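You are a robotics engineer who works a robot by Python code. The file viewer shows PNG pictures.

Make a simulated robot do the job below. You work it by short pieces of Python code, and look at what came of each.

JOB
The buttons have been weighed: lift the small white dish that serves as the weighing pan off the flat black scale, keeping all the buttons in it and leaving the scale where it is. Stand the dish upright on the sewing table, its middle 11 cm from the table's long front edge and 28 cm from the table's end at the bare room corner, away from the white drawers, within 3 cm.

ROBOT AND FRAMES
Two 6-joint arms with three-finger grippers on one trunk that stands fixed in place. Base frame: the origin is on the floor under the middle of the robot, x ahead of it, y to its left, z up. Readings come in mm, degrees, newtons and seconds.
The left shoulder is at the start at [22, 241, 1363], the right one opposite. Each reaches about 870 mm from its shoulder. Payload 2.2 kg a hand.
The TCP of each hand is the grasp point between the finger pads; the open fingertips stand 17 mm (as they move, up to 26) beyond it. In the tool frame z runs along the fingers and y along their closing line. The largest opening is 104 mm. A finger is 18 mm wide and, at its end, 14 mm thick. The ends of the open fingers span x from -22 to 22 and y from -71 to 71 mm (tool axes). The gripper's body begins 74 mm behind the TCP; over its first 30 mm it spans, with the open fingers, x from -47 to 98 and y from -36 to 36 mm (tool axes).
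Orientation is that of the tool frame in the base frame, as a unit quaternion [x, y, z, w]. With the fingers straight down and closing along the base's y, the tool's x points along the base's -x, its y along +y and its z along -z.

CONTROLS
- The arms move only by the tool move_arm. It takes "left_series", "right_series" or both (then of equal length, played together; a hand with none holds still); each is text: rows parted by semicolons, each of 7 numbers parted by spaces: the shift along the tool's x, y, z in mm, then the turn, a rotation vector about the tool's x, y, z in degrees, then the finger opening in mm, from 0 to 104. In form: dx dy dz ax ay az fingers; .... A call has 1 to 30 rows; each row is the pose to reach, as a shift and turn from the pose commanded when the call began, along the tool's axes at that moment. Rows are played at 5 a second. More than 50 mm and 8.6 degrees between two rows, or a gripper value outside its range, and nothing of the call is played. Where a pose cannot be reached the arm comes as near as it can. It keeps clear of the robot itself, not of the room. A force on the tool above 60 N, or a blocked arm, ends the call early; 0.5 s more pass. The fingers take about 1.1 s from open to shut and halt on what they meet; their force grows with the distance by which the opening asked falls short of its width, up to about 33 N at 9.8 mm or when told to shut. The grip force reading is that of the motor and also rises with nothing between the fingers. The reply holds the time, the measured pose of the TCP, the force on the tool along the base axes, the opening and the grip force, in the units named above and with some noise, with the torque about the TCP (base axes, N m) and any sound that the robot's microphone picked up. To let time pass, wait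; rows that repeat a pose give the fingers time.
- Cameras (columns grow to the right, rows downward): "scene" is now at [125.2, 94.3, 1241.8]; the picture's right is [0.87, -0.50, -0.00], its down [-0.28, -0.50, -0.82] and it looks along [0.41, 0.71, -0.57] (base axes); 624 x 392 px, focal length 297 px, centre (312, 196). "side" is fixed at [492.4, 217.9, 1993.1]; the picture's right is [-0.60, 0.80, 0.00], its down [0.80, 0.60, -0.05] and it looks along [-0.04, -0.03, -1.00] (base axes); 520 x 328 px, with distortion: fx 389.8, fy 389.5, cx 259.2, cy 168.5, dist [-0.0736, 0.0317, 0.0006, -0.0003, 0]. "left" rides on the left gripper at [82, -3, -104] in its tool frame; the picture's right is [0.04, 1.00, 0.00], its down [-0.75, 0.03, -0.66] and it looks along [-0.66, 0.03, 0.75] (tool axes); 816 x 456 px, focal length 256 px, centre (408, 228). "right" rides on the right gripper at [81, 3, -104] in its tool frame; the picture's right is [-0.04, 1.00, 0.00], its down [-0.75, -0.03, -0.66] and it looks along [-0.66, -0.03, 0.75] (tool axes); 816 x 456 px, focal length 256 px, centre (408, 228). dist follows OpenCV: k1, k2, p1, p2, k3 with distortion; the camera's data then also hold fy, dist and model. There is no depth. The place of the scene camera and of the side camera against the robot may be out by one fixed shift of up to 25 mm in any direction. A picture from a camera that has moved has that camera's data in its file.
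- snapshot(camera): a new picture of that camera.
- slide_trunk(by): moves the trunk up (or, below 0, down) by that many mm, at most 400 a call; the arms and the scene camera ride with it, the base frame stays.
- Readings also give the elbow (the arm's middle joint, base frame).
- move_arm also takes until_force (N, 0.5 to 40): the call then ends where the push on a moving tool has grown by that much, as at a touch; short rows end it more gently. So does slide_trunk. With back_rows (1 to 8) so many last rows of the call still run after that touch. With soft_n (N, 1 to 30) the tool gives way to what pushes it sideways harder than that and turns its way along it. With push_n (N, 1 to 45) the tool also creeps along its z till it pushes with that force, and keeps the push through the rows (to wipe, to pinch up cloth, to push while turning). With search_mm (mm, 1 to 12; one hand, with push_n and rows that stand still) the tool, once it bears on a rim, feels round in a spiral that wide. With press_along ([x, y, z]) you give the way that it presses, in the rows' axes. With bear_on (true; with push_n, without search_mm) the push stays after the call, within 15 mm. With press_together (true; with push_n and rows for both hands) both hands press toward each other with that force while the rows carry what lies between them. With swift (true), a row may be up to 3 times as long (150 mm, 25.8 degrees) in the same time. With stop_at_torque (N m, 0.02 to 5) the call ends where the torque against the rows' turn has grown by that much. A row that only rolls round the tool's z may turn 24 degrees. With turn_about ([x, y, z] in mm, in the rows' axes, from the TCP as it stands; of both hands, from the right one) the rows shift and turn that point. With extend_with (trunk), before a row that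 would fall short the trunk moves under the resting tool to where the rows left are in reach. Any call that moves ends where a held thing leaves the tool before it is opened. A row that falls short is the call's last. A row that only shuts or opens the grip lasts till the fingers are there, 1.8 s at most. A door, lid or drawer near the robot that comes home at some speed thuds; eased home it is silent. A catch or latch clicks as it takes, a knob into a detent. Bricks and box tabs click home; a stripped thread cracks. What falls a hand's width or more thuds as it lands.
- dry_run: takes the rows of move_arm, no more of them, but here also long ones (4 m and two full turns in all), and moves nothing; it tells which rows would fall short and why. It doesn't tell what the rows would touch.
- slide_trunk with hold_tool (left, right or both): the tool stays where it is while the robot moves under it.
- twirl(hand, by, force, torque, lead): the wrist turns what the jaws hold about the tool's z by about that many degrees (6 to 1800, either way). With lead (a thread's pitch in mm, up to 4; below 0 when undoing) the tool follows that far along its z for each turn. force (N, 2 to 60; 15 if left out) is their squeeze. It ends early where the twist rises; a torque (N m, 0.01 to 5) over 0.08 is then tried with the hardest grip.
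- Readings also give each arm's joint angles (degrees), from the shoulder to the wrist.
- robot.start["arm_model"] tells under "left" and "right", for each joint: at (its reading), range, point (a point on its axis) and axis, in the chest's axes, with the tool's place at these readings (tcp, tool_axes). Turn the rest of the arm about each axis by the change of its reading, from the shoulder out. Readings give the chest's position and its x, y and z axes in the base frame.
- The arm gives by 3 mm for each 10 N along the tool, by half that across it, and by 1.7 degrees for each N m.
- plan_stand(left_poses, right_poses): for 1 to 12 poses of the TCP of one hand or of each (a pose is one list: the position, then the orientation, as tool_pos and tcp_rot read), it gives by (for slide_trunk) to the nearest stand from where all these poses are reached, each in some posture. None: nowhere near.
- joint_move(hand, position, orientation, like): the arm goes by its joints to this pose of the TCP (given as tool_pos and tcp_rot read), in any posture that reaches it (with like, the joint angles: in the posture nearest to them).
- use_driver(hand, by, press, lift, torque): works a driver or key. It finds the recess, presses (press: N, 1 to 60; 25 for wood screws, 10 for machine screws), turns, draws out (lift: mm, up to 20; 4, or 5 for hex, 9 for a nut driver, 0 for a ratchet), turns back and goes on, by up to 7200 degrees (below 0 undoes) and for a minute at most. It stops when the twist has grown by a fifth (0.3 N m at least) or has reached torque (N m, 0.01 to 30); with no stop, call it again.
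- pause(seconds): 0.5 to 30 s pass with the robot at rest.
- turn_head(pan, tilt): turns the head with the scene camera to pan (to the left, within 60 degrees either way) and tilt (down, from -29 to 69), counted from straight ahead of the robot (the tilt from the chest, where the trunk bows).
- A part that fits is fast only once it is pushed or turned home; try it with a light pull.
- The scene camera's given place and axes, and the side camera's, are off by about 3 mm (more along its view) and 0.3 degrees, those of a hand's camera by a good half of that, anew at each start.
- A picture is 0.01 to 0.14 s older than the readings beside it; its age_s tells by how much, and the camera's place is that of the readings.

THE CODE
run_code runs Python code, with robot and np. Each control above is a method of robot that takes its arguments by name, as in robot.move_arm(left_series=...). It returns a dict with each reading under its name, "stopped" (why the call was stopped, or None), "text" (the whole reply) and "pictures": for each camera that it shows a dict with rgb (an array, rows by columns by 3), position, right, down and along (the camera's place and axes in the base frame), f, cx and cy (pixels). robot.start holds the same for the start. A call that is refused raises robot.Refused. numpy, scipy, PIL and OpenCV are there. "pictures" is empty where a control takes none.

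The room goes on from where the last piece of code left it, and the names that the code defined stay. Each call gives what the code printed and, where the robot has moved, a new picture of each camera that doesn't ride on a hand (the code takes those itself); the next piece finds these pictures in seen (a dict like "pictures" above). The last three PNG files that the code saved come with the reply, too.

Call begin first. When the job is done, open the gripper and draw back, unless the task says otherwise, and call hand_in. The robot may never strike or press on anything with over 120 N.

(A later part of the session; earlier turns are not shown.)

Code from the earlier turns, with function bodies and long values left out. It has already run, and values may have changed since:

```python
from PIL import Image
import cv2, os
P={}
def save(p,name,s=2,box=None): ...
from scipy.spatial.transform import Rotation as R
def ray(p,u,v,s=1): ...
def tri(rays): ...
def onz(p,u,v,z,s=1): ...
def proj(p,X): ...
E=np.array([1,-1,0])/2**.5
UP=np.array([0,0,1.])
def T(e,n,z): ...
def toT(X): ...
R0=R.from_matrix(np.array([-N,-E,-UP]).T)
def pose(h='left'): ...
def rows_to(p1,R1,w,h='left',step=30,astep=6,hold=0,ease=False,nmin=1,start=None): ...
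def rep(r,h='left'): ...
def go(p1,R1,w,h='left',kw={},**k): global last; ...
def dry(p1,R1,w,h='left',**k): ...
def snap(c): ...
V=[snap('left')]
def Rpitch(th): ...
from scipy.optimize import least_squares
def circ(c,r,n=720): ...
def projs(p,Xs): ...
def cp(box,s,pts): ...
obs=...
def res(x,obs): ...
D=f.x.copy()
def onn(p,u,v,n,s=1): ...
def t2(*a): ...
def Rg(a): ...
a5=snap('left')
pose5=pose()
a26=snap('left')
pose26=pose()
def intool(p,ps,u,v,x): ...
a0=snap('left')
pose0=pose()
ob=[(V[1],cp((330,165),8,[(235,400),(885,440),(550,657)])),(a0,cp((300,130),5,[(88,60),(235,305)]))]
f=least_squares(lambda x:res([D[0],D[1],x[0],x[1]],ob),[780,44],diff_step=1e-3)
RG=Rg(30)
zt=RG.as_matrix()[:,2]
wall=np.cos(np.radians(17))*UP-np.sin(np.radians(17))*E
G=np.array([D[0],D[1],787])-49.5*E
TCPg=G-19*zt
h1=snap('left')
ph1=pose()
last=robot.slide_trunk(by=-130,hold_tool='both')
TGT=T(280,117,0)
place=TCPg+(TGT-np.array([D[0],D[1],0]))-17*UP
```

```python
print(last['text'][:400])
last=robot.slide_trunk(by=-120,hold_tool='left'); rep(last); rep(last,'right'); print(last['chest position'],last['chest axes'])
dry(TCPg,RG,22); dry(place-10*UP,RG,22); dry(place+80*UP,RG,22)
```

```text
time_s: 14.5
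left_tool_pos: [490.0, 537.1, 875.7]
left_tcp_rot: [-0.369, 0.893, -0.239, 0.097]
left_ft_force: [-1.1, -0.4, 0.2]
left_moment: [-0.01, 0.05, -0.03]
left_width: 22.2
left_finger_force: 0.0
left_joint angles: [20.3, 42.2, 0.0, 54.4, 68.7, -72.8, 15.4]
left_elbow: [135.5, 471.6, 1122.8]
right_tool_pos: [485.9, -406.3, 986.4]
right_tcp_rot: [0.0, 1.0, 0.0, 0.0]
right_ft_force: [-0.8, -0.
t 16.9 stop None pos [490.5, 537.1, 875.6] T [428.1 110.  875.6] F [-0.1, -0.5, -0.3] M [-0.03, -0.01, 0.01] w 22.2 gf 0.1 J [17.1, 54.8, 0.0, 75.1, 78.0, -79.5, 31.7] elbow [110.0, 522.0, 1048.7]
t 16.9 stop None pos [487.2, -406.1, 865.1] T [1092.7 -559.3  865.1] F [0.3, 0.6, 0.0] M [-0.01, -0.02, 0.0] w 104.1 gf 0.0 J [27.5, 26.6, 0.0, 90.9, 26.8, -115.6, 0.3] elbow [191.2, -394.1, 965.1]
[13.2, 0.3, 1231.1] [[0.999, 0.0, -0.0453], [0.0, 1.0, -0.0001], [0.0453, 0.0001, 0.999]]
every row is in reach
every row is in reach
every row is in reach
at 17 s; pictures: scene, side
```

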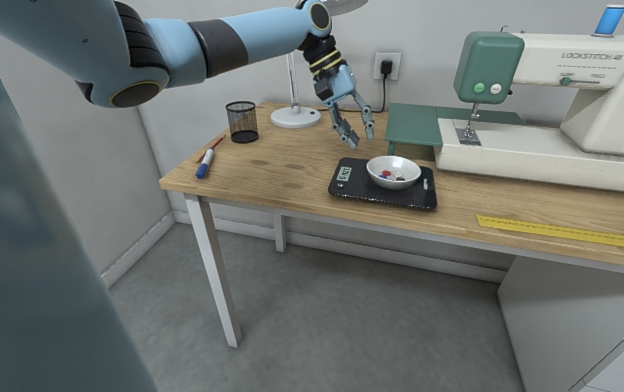

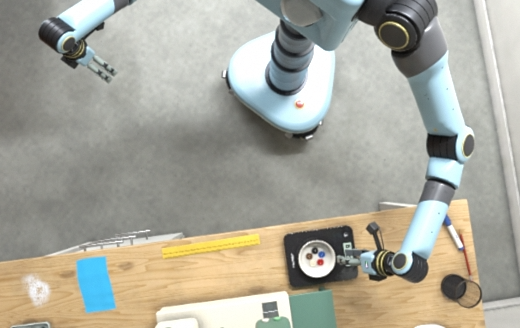

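```python
r=go(TCPg+24*wall,RG,22,step=12,astep=4,hold=3,ease=True)
last=robot.pause(seconds=0.5); rep(last)
h2=snap('left'); ph2=pose()
print('rot err',(RG.inv()*ph2[1]).as_rotvec(degrees=True),'pos err',toT(ph2[0])-toT(TCPg+24*wall))
def overlay(p,name,curves,s=4,box=None):
    im=cv2.resize(np.array(p['rgb']).astype(np.uint8),None,fx=s,fy=s,interpolation=cv2.INTER_CUBIC)
    for c in curves:
        for q in projs(p,c)*s: cv2.circle(im,(int(q[0]),int(q[1])),2,(255,0,255),-1)
    im=Image.fromarray(im)
    if box: im=im.crop([int(b*s) for b in box])
    im.save(name)
overlay(h2,'a.png',[circ(D[:3],D[3],60)],5,(260,50,540,290))
s=snap('scene'); save(s,'c.png',8,(315,100,445,215))
```

```text
t 19.0 stop None pos [500.6, 527.7, 825.1] T [441.9 110.5 825.1] F [-0.7, -0.8, -0.1] M [-0.03, 0.04, 0.0] w 22.2 gf 0.1 J [18.9, 48.1, 0.0, 69.2, 71.9, -77.4, 27.0] elbow [121.6, 500.0, 1019.4]
t 19.5 stop None pos [500.5, 527.8, 825.1] T [441.7 110.5 825.1] F [0.2, -1.0, 0.0] M [0.03, -0.02, 0.0] w 22.2 gf 0.1 J [18.9, 48.1, 0.0, 69.2, 71.9, -77.4, 27.0] elbow [121.6, 500.0, 1019.4]
rot err [-0.2 -0.1  0.1] pos err [-1.5 -0.9 -1.3]
at 20 s; pictures: scene, side, a.png, c.png
```

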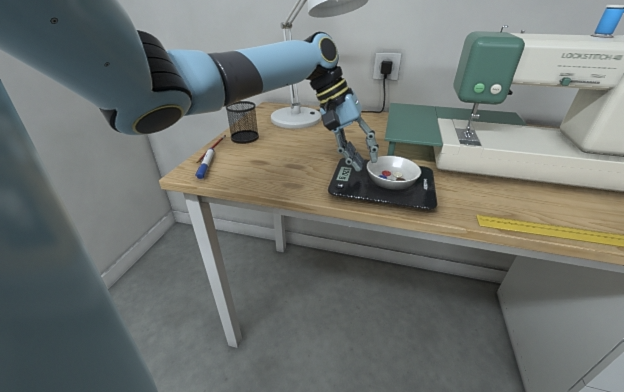

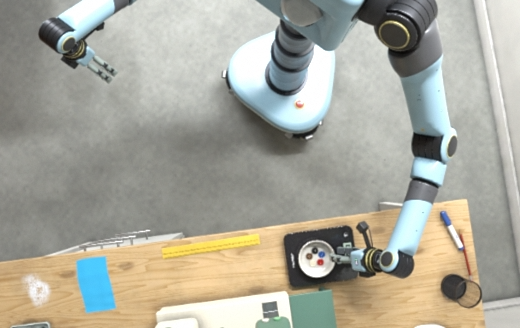

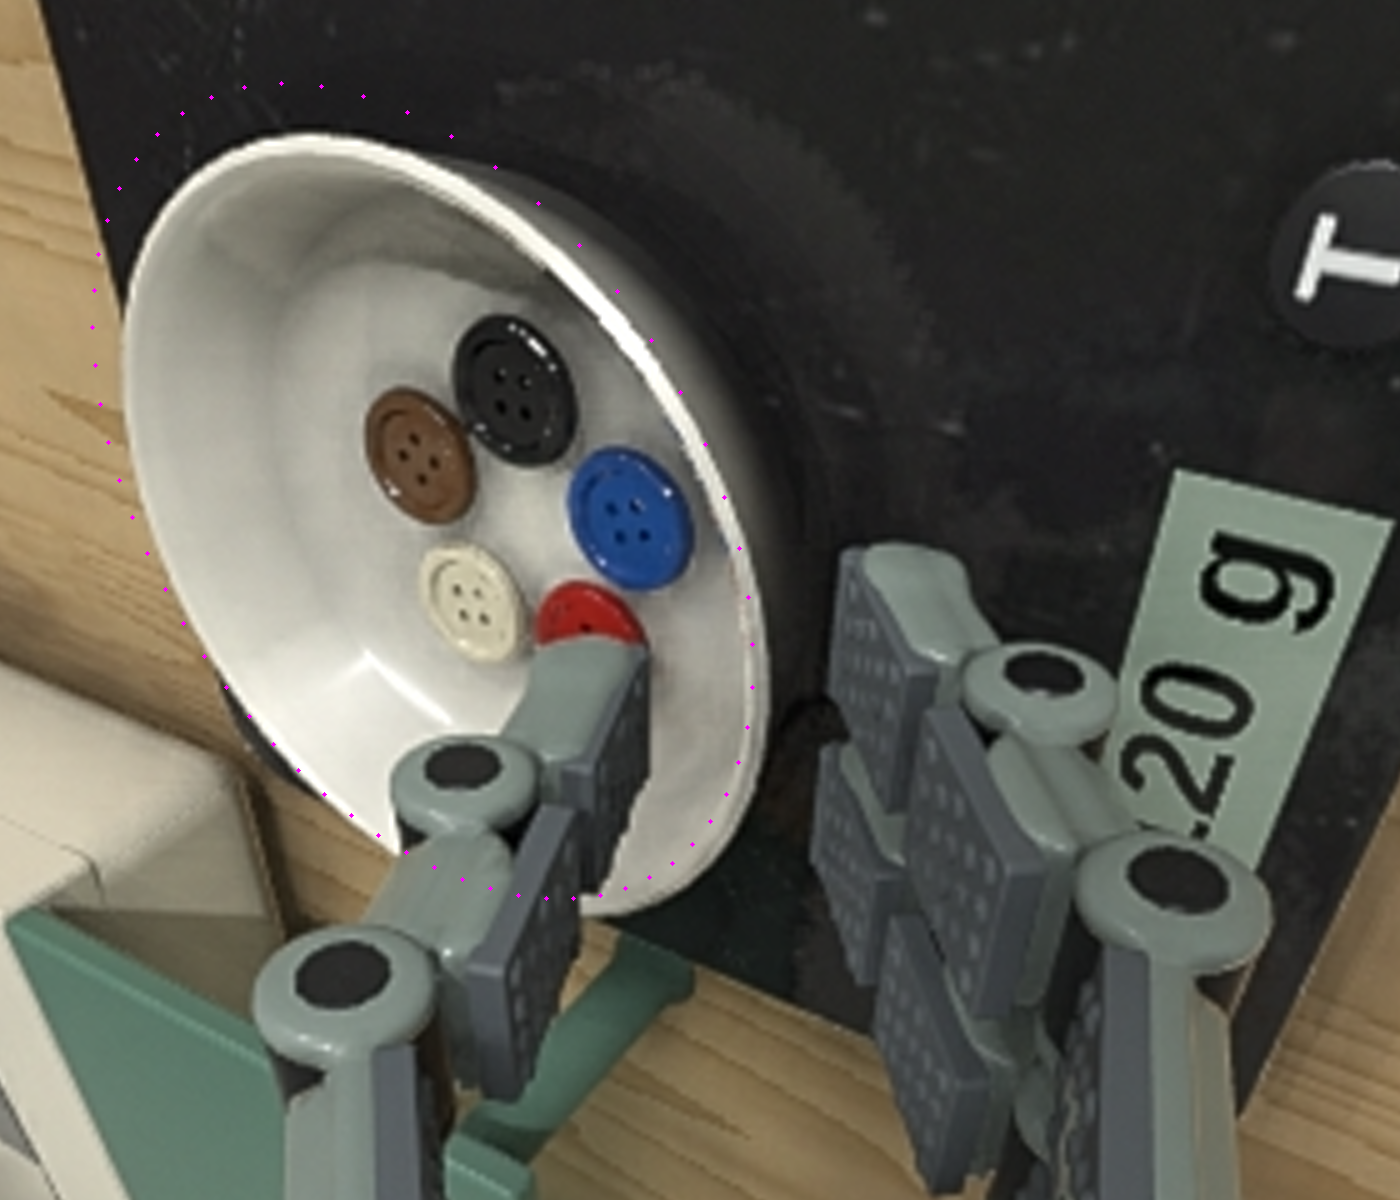

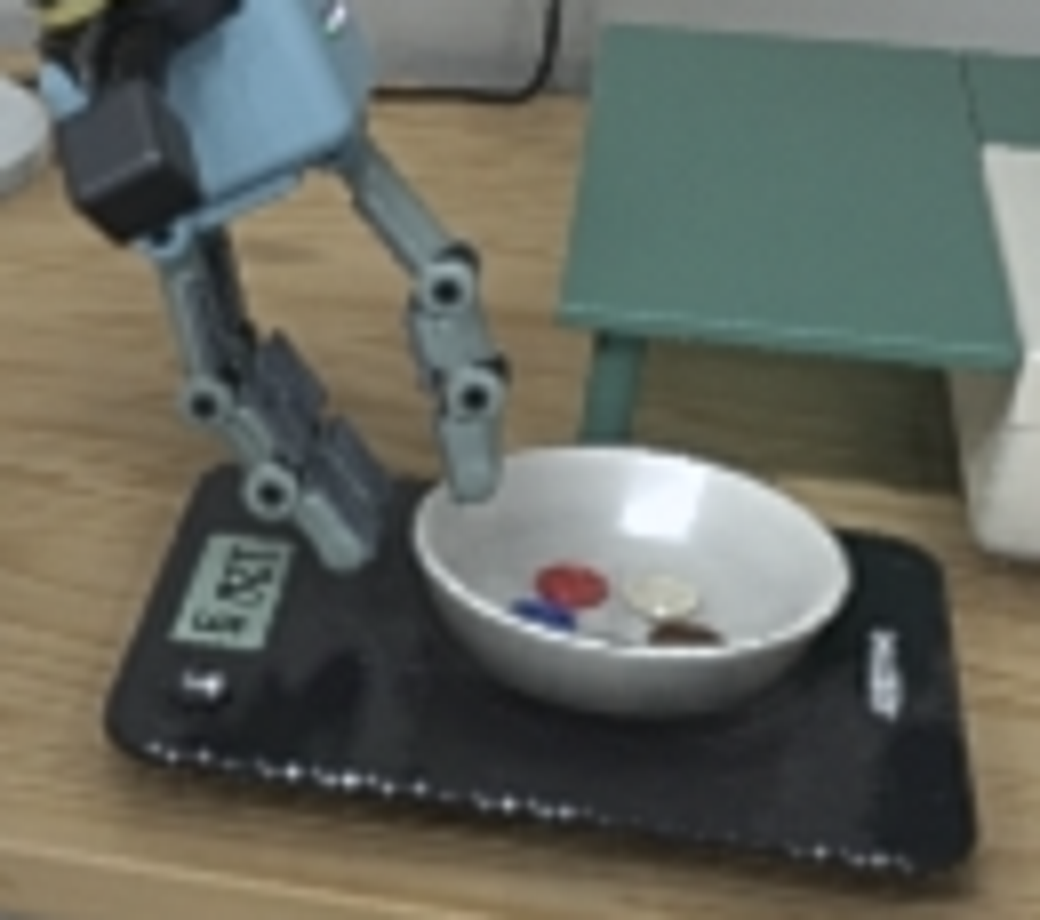

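```python
o2=[(h2,cp((260,50),5,[(123,350),(310,133),(180,195),(505,205),(642,340),(735,520),(770,700),(720,860),(610,915),(300,805),(200,645),(140,490)]))]
o1=[(h1,cp((0,0),2,[(602,235),(682,137),(790,193),(846,340),(785,436),(630,340),(622,165)]))]
def fitrim(ob,x0,r=None):
    g=(lambda x:res(list(x)+[r],ob)) if r else (lambda x:res(x,ob))
    x0=np.array(x0,float)
    f=least_squares(lambda d:g(x0+d-100),np.full(len(x0),100.),diff_step=2e-3)
    return x0+f.x-100,f.fun
for nm,ob,r_ in [('h2',o2,54.7),('h2',o2,56),('h1',o1,54.7),('V1',obs[:1],54.7),('V2',obs[1:2],54.7),('V1',obs[:1],56),('V2',obs[1:2],56),('all',o1+o2+obs[:2],None)]:
    x,e=fitrim(ob,D[:3] if r_ else D,r_); print(nm,r_,toT(x[:3]),x[3:],e)
np.set_printoptions(precision=4,suppress=True)
for p,ps in [(h1,ph1),(h2,ph2),(a0,pose0)]:
    print(ps[1].inv().apply(p['position']-ps[0]),ps[1].inv().apply(p['along']),ps[1].inv().apply(p['right']))
np.set_printoptions(precision=1,suppress=True)
```

```text
h2 54.7 [507.2 116.3 798.9] [] [ 0.7 -0.6  1.  -0.6 -0.6  0.4  0.1  0.1  1.4 -3.9 -0.3  0.7]
h2 56 [509.9 118.4 796.1] [] [ 0.7 -0.6  1.  -0.6 -0.6  0.4  0.1  0.1  1.4 -3.9 -0.3  0.7]
h1 54.7 [506.5 115.1 800.5] [] [ 0.2  0.5 -1.   0.5  0.1 -0.8  0.1]
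V1 54.7 [509.1 112.2 798.9] [] [-0.3  0.   0.1 -0.3  0.3 -0.2  0.2  0.3]
V2 54.7 [509.3 112.  799.7] [] [ 0.2  0.  -0.5 -0.5 -0.1  0.1 -0.5  0.3]
V1 56 [509.1 116.6 794. ] [] [-0.3  0.   0.1 -0.3  0.3 -0.2  0.2  0.3]
V2 56 [509.3 118.1 798.4] [] [ 0.2  0.  -0.5 -0.5 -0.1  0.1 -0.5  0.3]
all None [508.8 116.8 797.6] [55.4] [-0.3 -0.1 -1.3  0.2 -0.3 -1.2 -0.5  1.5  0.9  2.4  0.3 -0.1  0.5 -0.1
 -0.5  0.9 -3.9 -0.1  1.1 -0.7  0.2 -2.7  1.8 -2.  -2.1  1.7  2.2 -0.8
  0.3  0.6 -1.3  0.9  1.2 -1.4 -0.5]
[  82.6234   -3.38   -104.1292] [-0.6555  0.0272  0.7547] [0.0416 0.9992 0.0001]
[  80.4952   -3.1164 -102.6564] [-0.6572  0.0245  0.7533] [0.0393 0.9993 0.0018]
[  81.7204   -2.6594 -105.1793] [-0.6557  0.0253  0.7546] [0.0395 0.9993 0.0008]
at 20 s; pictures: none, as the robot has not moved
```

```python
D=np.r_[T(508.3,116,798.5),55.2]
G=np.array([D[0],D[1],785.5])-50*E
TCPg=G-19*zt; print('grasp',toT(TCPg))
def meanpose(n=6):
    ps=[];qs=[]
    for i in range(n):
        r=robot.snapshot(camera='left')
        if 'left_tool_pos' not in r: r=robot.pause(seconds=0.5)
        ps.append(r['left_tool_pos']);qs.append(r['left_tcp_rot'])
    return np.mean(ps,0),R.from_quat(qs).mean()
mp=meanpose(4); print(toT(mp[0]))
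r=go(TCPg+20*wall,RG,22,step=3,hold=2,start=mp)
mp=meanpose(3); print(toT(mp[0]))
r=go(TCPg,RG,22,step=3,hold=2,start=mp,kw=dict(until_force=2.5))
mp=meanpose(3); print(toT(mp[0]),(RG.inv()*mp[1]).as_rotvec(degrees=True))
h3=snap('left'); overlay(h3,'a.png',[circ(D[:3],D[3],60)],5,(260,50,540,290))
s=snap('scene'); save(s,'c.png',8,(315,100,445,215))
```

```text
grasp [448.8 116.  802. ]
[441.8 110.6 825.1]
t 22.6 stop None pos [506.2, 530.6, 822.2] T [443.8 116.5 822.2] F [0.7, 0.2, 0.2] M [0.02, 0.02, -0.01] w 22.2 gf 0.0 J [20.9, 47.1, 0.0, 66.6, 70.7, -77.9, 25.5] elbow [135.0, 490.4, 1017.3]
[443.9 116.5 822.1]
t 26.1 stop None pos [509.9, 525.7, 801.6] T [449.9 115.7 801.6] F [-0.6, -0.4, 0.7] M [-0.01, 0.05, -0.03] w 22.2 gf 0.1 J [22.0, 44.6, 0.0, 63.1, 69.0, -77.0, 23.2] elbow [142.5, 480.9, 1009.8]
[449.8 115.7 801.6] [ 0.   0.2 -0.1]
at 28 s; pictures: scene, side, a.png, c.png
```

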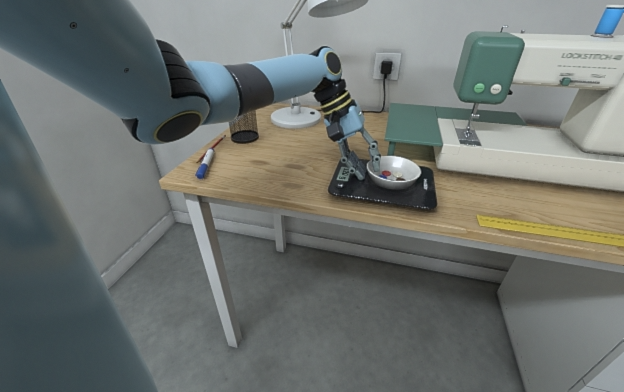

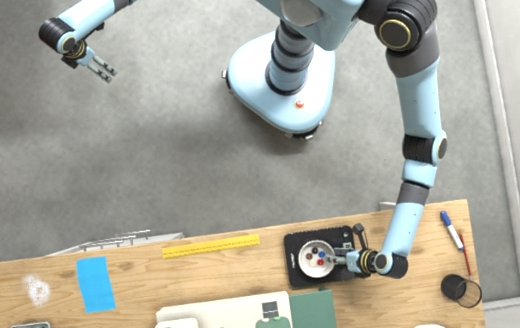

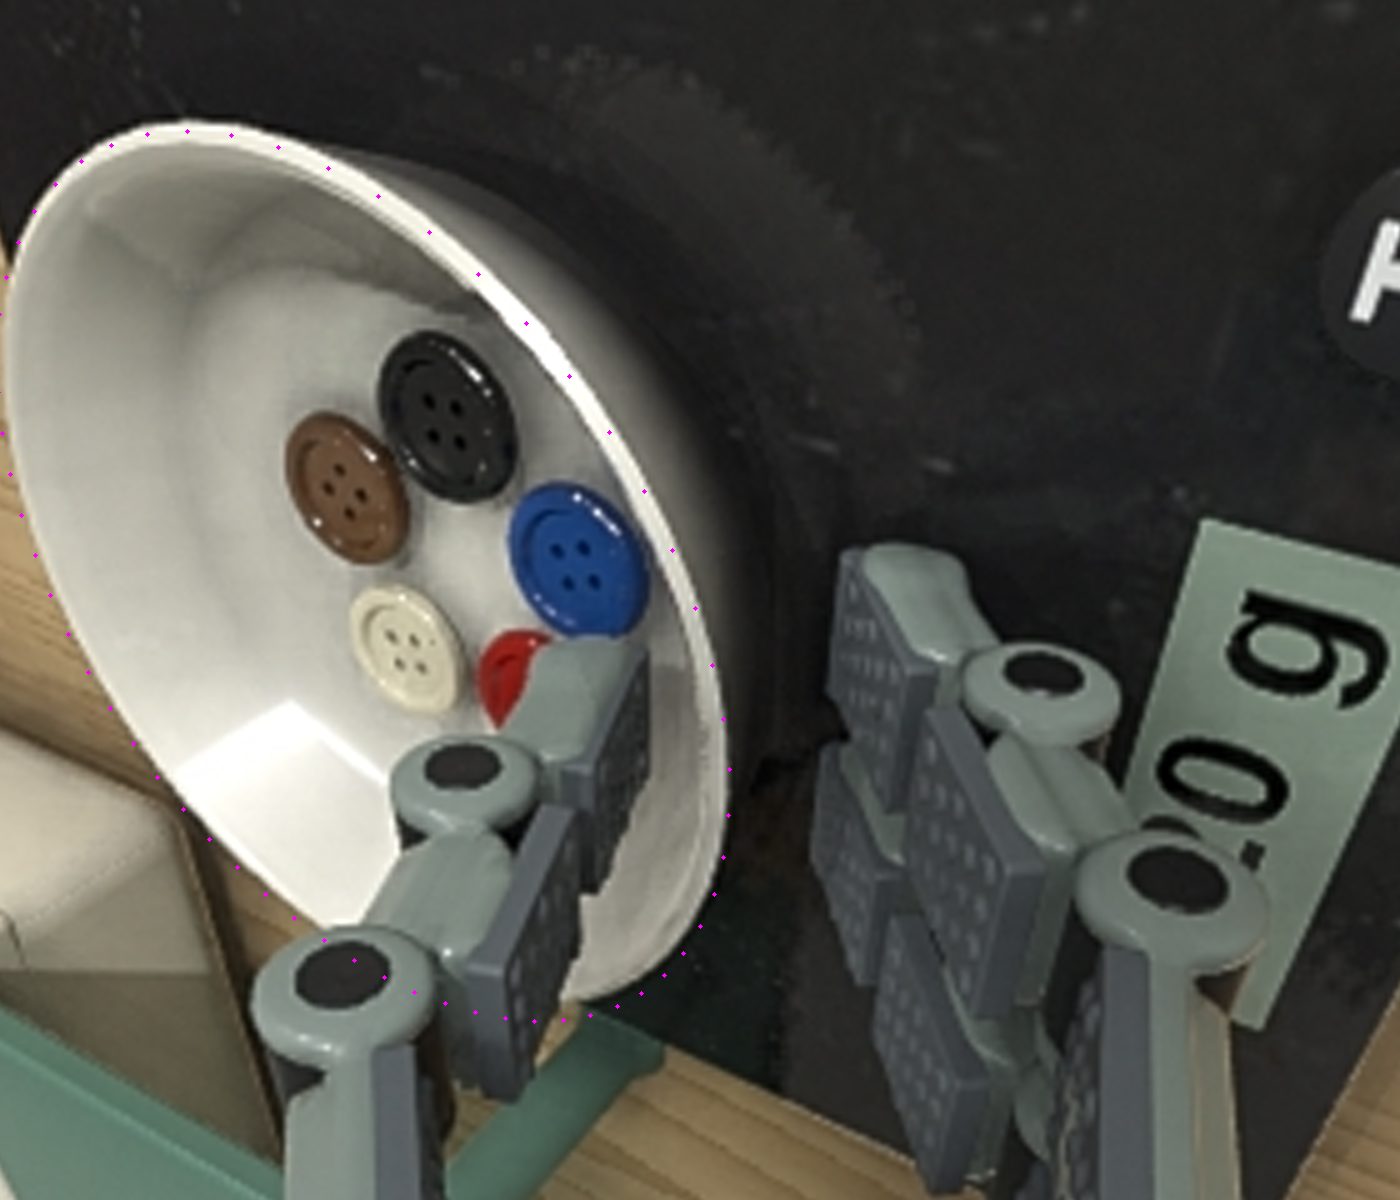

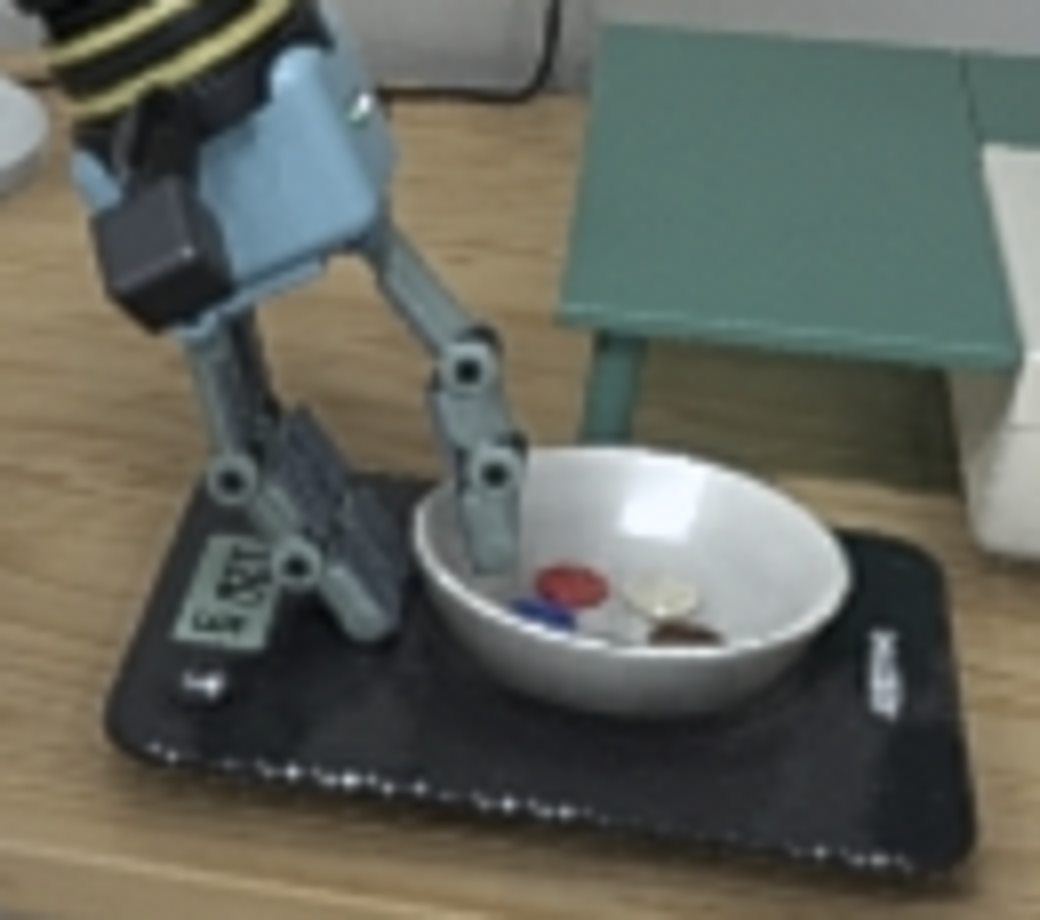

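```python
f0=robot.pause(seconds=1); rep(f0)
last=robot.move_arm(left_series=';'.join('0 0 0 0 0 0 %g'%w for w in [18,14,10,6.5])); rep(last)
last=robot.move_arm(left_series=';'.join('0 0 0 0 0 0 %g'%w for w in [0,0,0,0])); rep(last)
h4=snap('left'); overlay(h4,'a.png',[circ(D[:3],D[3],60)],5,(250,50,560,290))
s=snap('scene'); save(s,'c.png',8,(315,100,445,215))
```

```text
t 28.7 stop None pos [509.8, 525.8, 801.6] T [449.7 115.7 801.6] F [0.1, 0.3, 0.9] M [-0.02, -0.03, -0.01] w 22.2 gf 0.1 J [22.0, 44.6, 0.0, 63.1, 69.0, -77.0, 23.2] elbow [142.5, 480.9, 1009.8]
t 30.5 stop None pos [510.0, 524.7, 800.1] T [450.6 115.  800.1] F [0.4, -0.1, -0.3] M [0.04, -0.02, -0.01] w 6.1 gf 0.0 J [21.7, 44.7, 0.0, 63.2, 69.5, -76.6, 23.0] elbow [140.9, 480.9, 1009.6]
t 32.3 stop None pos [508.9, 526.4, 801.9] T [448.7 115.5 801.9] F [-0.1, -0.4, -1.0] M [0.04, 0.0, 0.0] w 4.0 gf 31.3 J [21.7, 44.8, 0.0, 63.4, 69.5, -76.8, 23.3] elbow [137.7, 483.8, 1010.3]
at 32 s; pictures: scene, side, a.png, c.png
```

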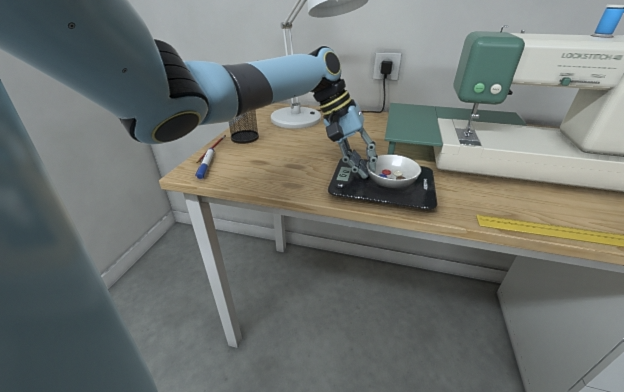

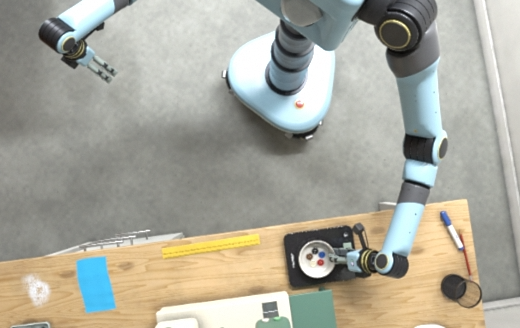

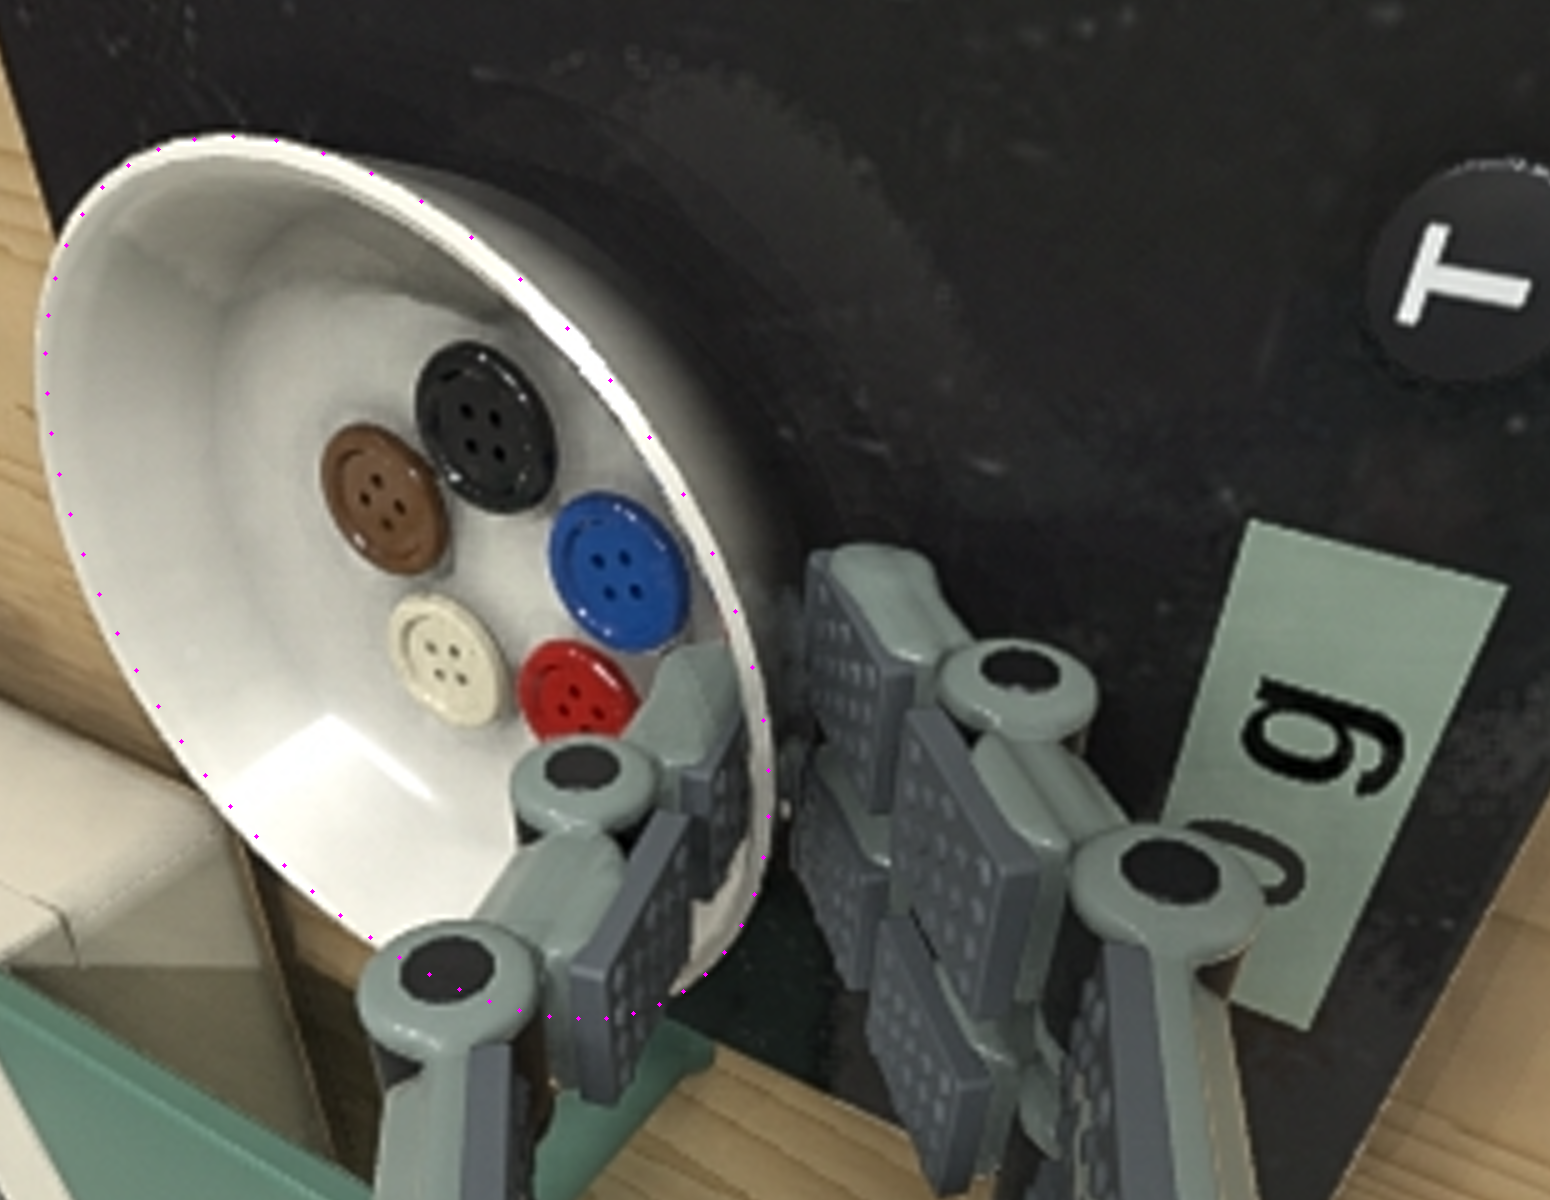

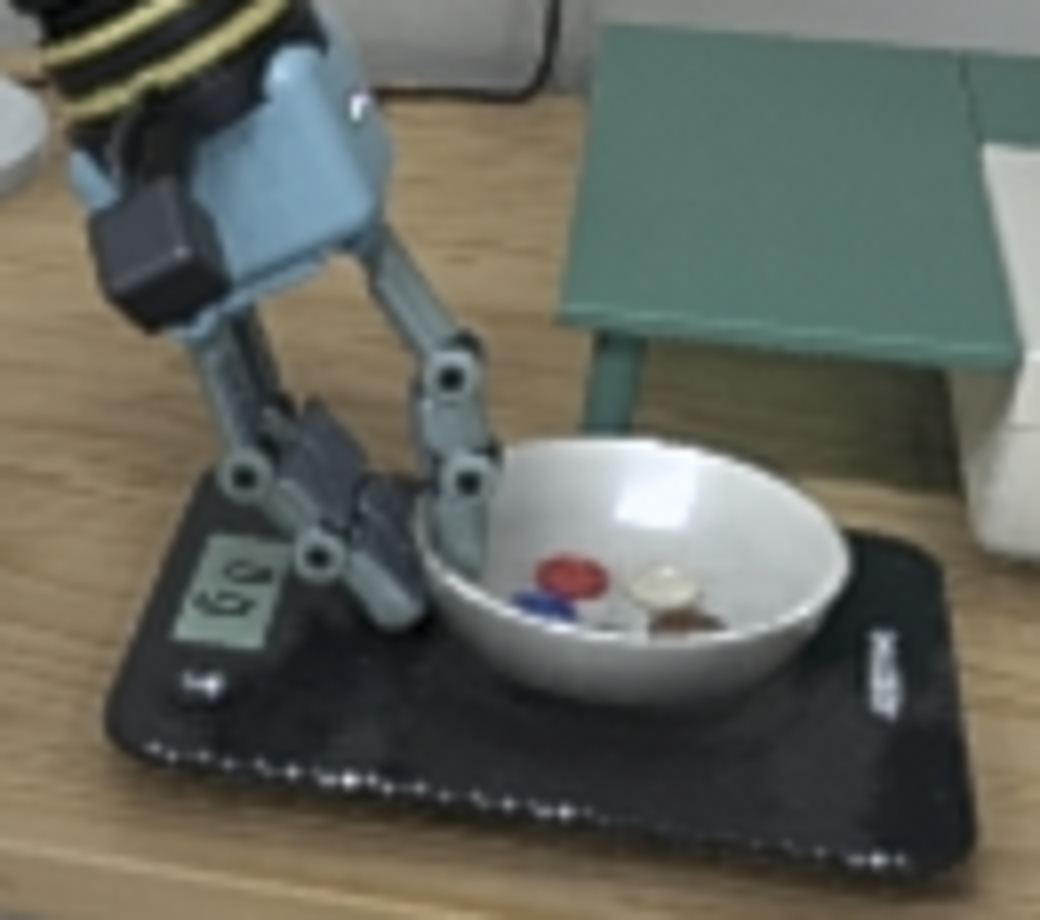

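```python
mp=meanpose(3); grip_pose=mp; print(toT(mp[0]))
r=go(mp[0]+40*UP,mp[1],0,step=6,hold=2,ease=True,start=mp)
last=robot.pause(seconds=1); rep(last)
h5=snap('left'); ph5=meanpose(3); overlay(h5,'a.png',[circ(D[:3]+ph5[0]-grip_pose[0],D[3],60)],5,(250,50,560,290))
s=snap('scene'); save(s,'c.png',8,(315,100,445,215))
```

```text
[448.8 115.4 801.7]
t 36.8 stop stopped in row 13 (left hand): the held thing left the tool; the commanded pose is now the measured one pos [509.1, 526.6, 841.9] T [448.7 115.8 841.9] F [0.6, -0.1, 0.1] M [0.0, 0.0, 0.03] w 0.0 gf 25.4 J [21.2, 48.2, 0.0, 68.9, 71.9, -79.5, 27.9] elbow [134.0, 497.1, 1023.1]
t 37.8 stop None pos [509.1, 526.7, 841.9] T [448.6 115.8 841.9] F [1.0, 0.2, 0.3] M [-0.01, -0.03, 0.01] w 0.0 gf 25.0 J [21.2, 48.3, 0.0, 68.9, 71.9, -79.4, 27.9] elbow [134.0, 497.1, 1023.1]
at 39 s; pictures: scene, side, a.png, c.png
```

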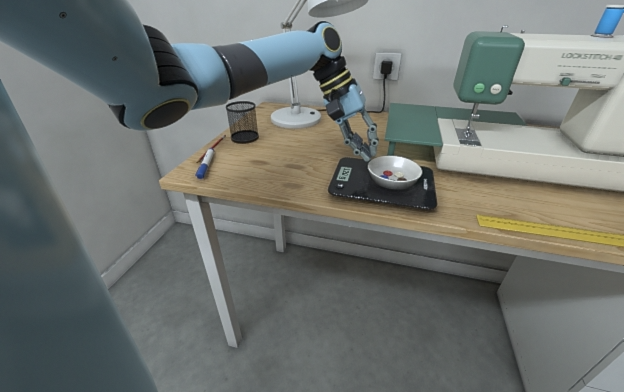

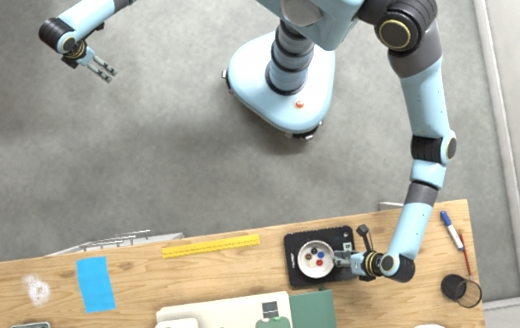

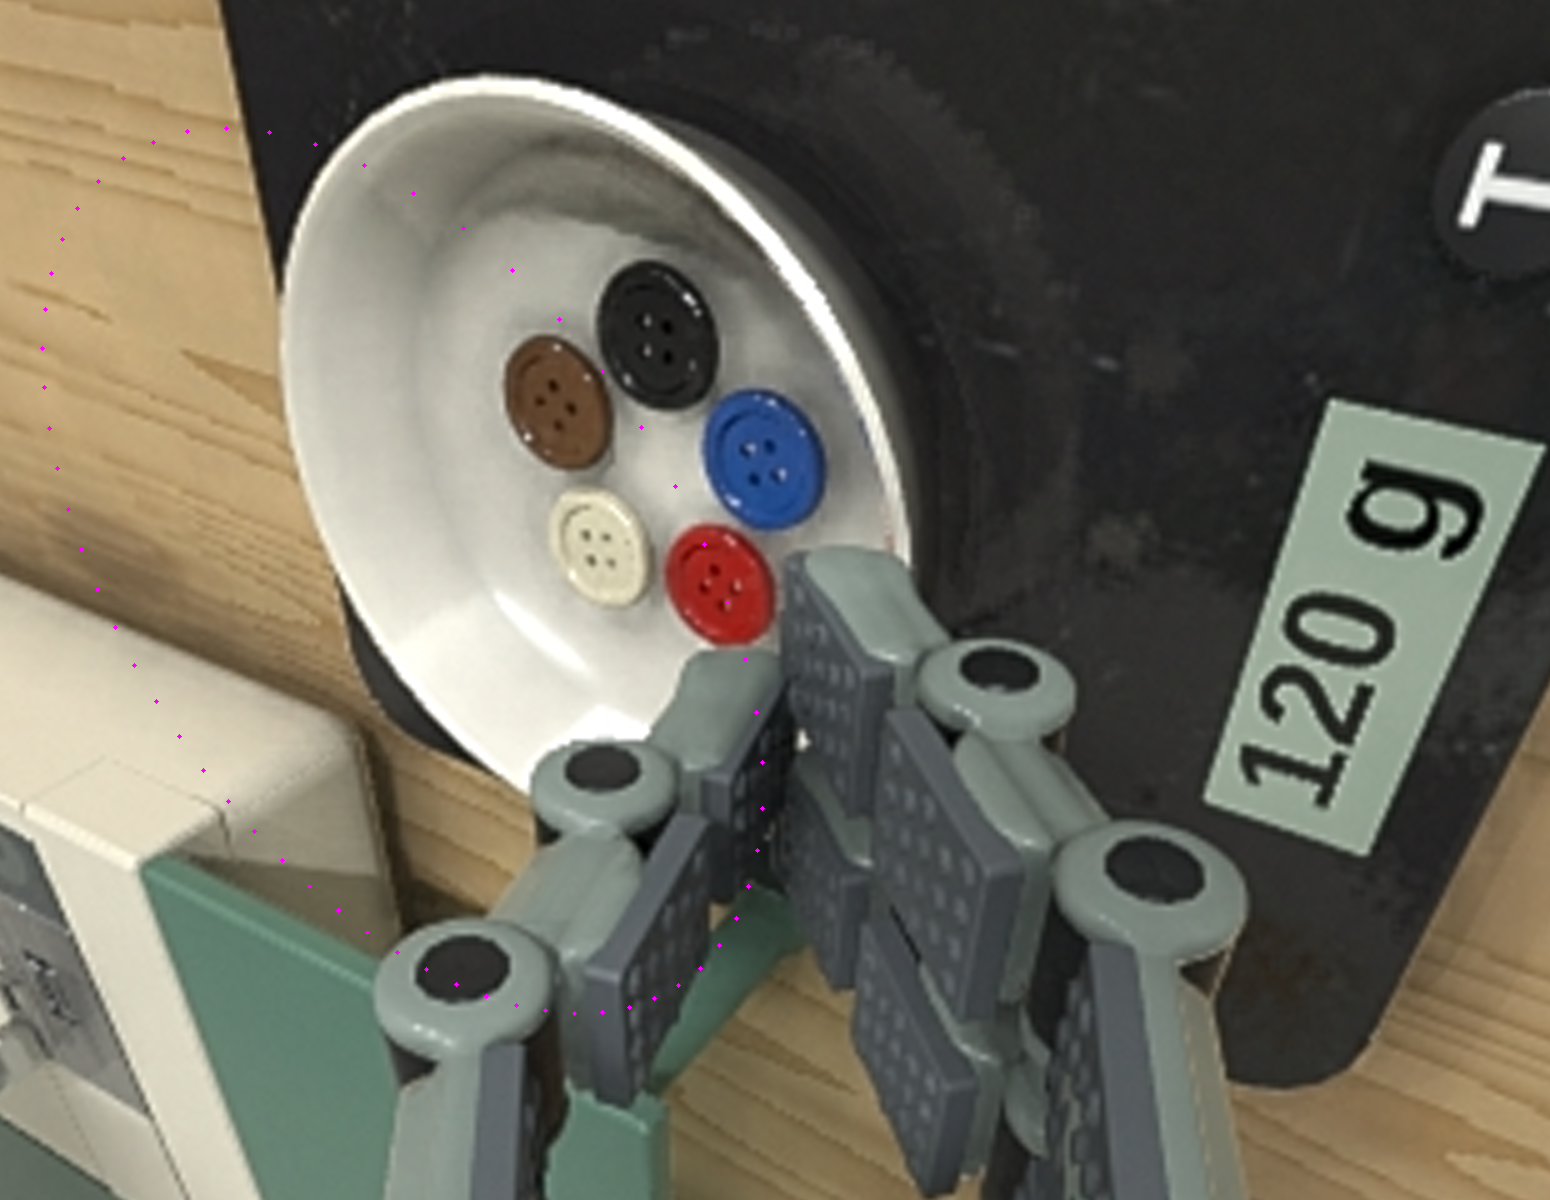

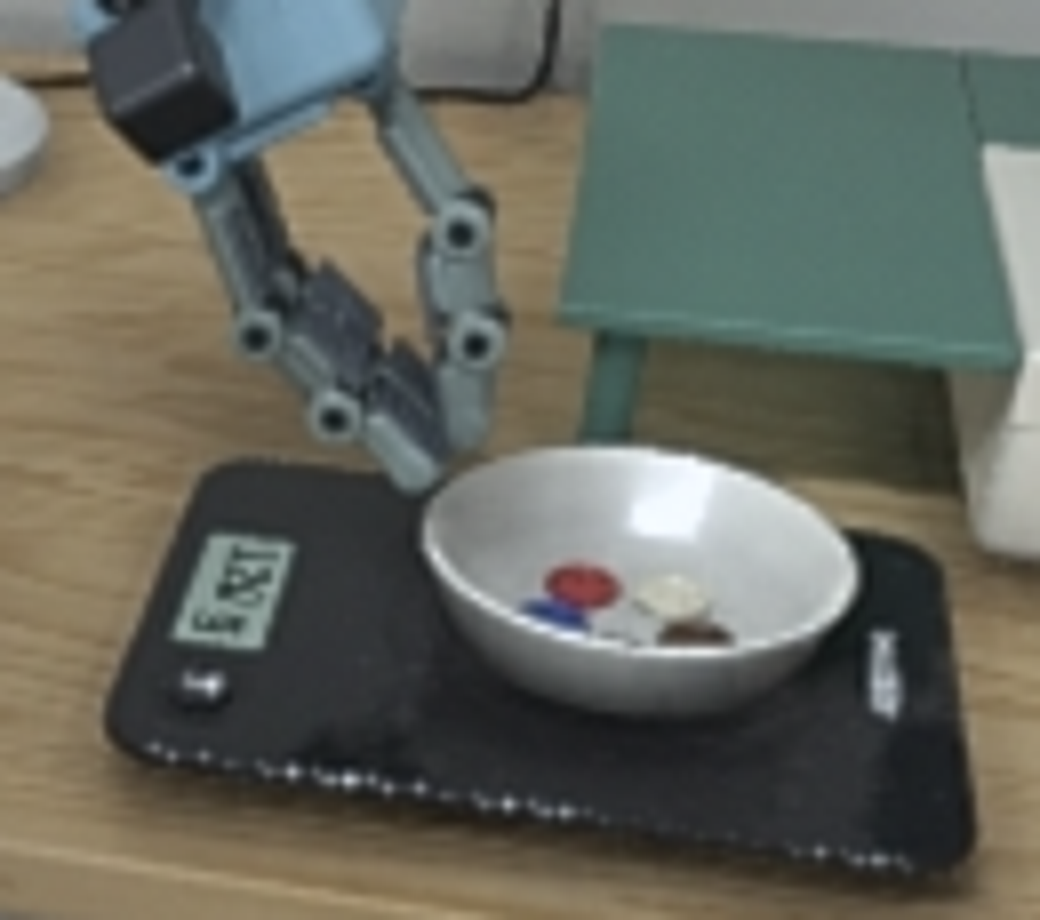

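```python
print(r['text'])
def rimpts(p,x0,rad,mask=None,half=9):
    # outer edge of the rim, searched along the normals of the projected circle
    g=cv2.GaussianBlur(np.array(p['rgb']).astype(np.float32).min(2),(0,0),0.6)
    from scipy.ndimage import map_coordinates
    cc=projs(p,circ(x0,rad,73))[:-1]; c0=cc.mean(0); out=[]
    for i,q in enumerate(cc):
        t=cc[(i+1)%72]-cc[i-1]; n=np.array([t[1],-t[0]]); n/=np.linalg.norm(n)
        if n@(q-c0)<0: n=-n
        s=np.arange(-half,half,0.25); pts=q+np.outer(s,n)
        v=map_coordinates(g,[pts[:,1]-0.5,pts[:,0]-0.5],order=1); d=np.gradient(v); k=d.argmin()
        if d[k]<-6 and v[max(k-6,0)]>150 and (mask is None or mask(pts[k])): out.append(pts[k])
    return np.array(out)
pts=rimpts(h5,D[:3]+2.5*E,55.2,mask=lambda q:q[1]<158 or q[0]<345)
x,e=fitrim([(h5,pts)],D[:3],55.2); print(len(pts),toT(x),e)
pts3=rimpts(h3,D[:3],55.2,mask=lambda q:q[1]<225 or q[0]>385)
x3,e=fitrim([(h3,pts3)],D[:3],55.2); print(len(pts3),toT(x3),e)
overlay(h5,'a.png',[circ(x,55.2,60)],5,(250,50,560,290))
save(h4,'b.png',12,(345,145,465,265))
```

```text
time_s: 36.8
left_tool_pos: [509.1, 526.6, 841.9]
left_tcp_rot: [-0.37, 0.891, -0.243, 0.097]
left_ft_force: [0.6, -0.1, 0.1]
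left_mean force: [-0.27, -0.7, -0.01]
left_moment: [0.0, 0.0, 0.03]
left_width: 0.0
left_finger_force: 25.4
left_joint angles: [21.2, 48.2, 0.0, 68.9, 71.9, -79.5, 27.9]
left_elbow: [134.0, 497.1, 1023.1]
right_tool_pos: [486.8, -407.3, 863.6]
right_tcp_rot: [0.0, 1.0, 0.0, -0.001]
right_ft_force: [0.1, 0.7, -0.1]
right_mean force: [-0.34, -0.31, 0.51]
right_moment: [-0.01, 0.02, 0.04]
right_width: 104.1
right_finger_force: 0.0
right_joint angles: [27.5, 26.6, 0.0, 90.7, 26.6, -115.6, 0.2]
right_elbow: [187.0, -395.2, 962.9]
left joints allow a turn about the tool's z of: [200.0, -140.0]
trunk travel left (down, up): [-423.0, 318.0]
chest position: [13.1, 0.3, 1231.1]
chest axes: [[0.999, 0.0, -0.0452], [0.0, 1.0, -0.0001], [0.0452, 0.0001, 0.999]]
head pan, tilt: [60.2, 34.9]
stopped in row 13 (left hand): the held thing left the tool; the commanded pose is now the measured one
46 [510.5 116.7 798. ] [-0.3 -0.2 -0.2 -0.1  0.   0.2  0.4  0.3  0.2  0.1 -0.2 -0.1  0.  -0.3
 -0.2 -0.1 -0.2 -0.4 -0.   0.1 -0.3  0.1  0.   0.2  0.2 -0.1  0.2  0.
 -0.2 -0.1  0.3  0.3  0.4 -0.3  0.1 -0.4 -0.   0.3  0.1  0.1 -0.   0.
  0.3 -0.2 -0.1 -0.3]
48 [509.3 115.5 797. ] [-0.3 -0.6 -0.2  0.   0.6  0.6  0.3  0.1  0.   0.2 -0.1 -0.2 -0.  -0.1
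 -0.5 -0.3 -0.2 -0.1 -0.1 -0.2 -0.2 -0.2 -0.2 -0.3  0.5  0.1  0.   0.2
  0.1  0.3  0.   0.   0.3  0.2  0.6  0.3  0.5 -0.1 -0.2  0.  -0.3 -0.1
 -0.6 -0.1 -0.4 -0.2 -0.3 -0.3]
at 39 s; pictures: a.png, b.png
```

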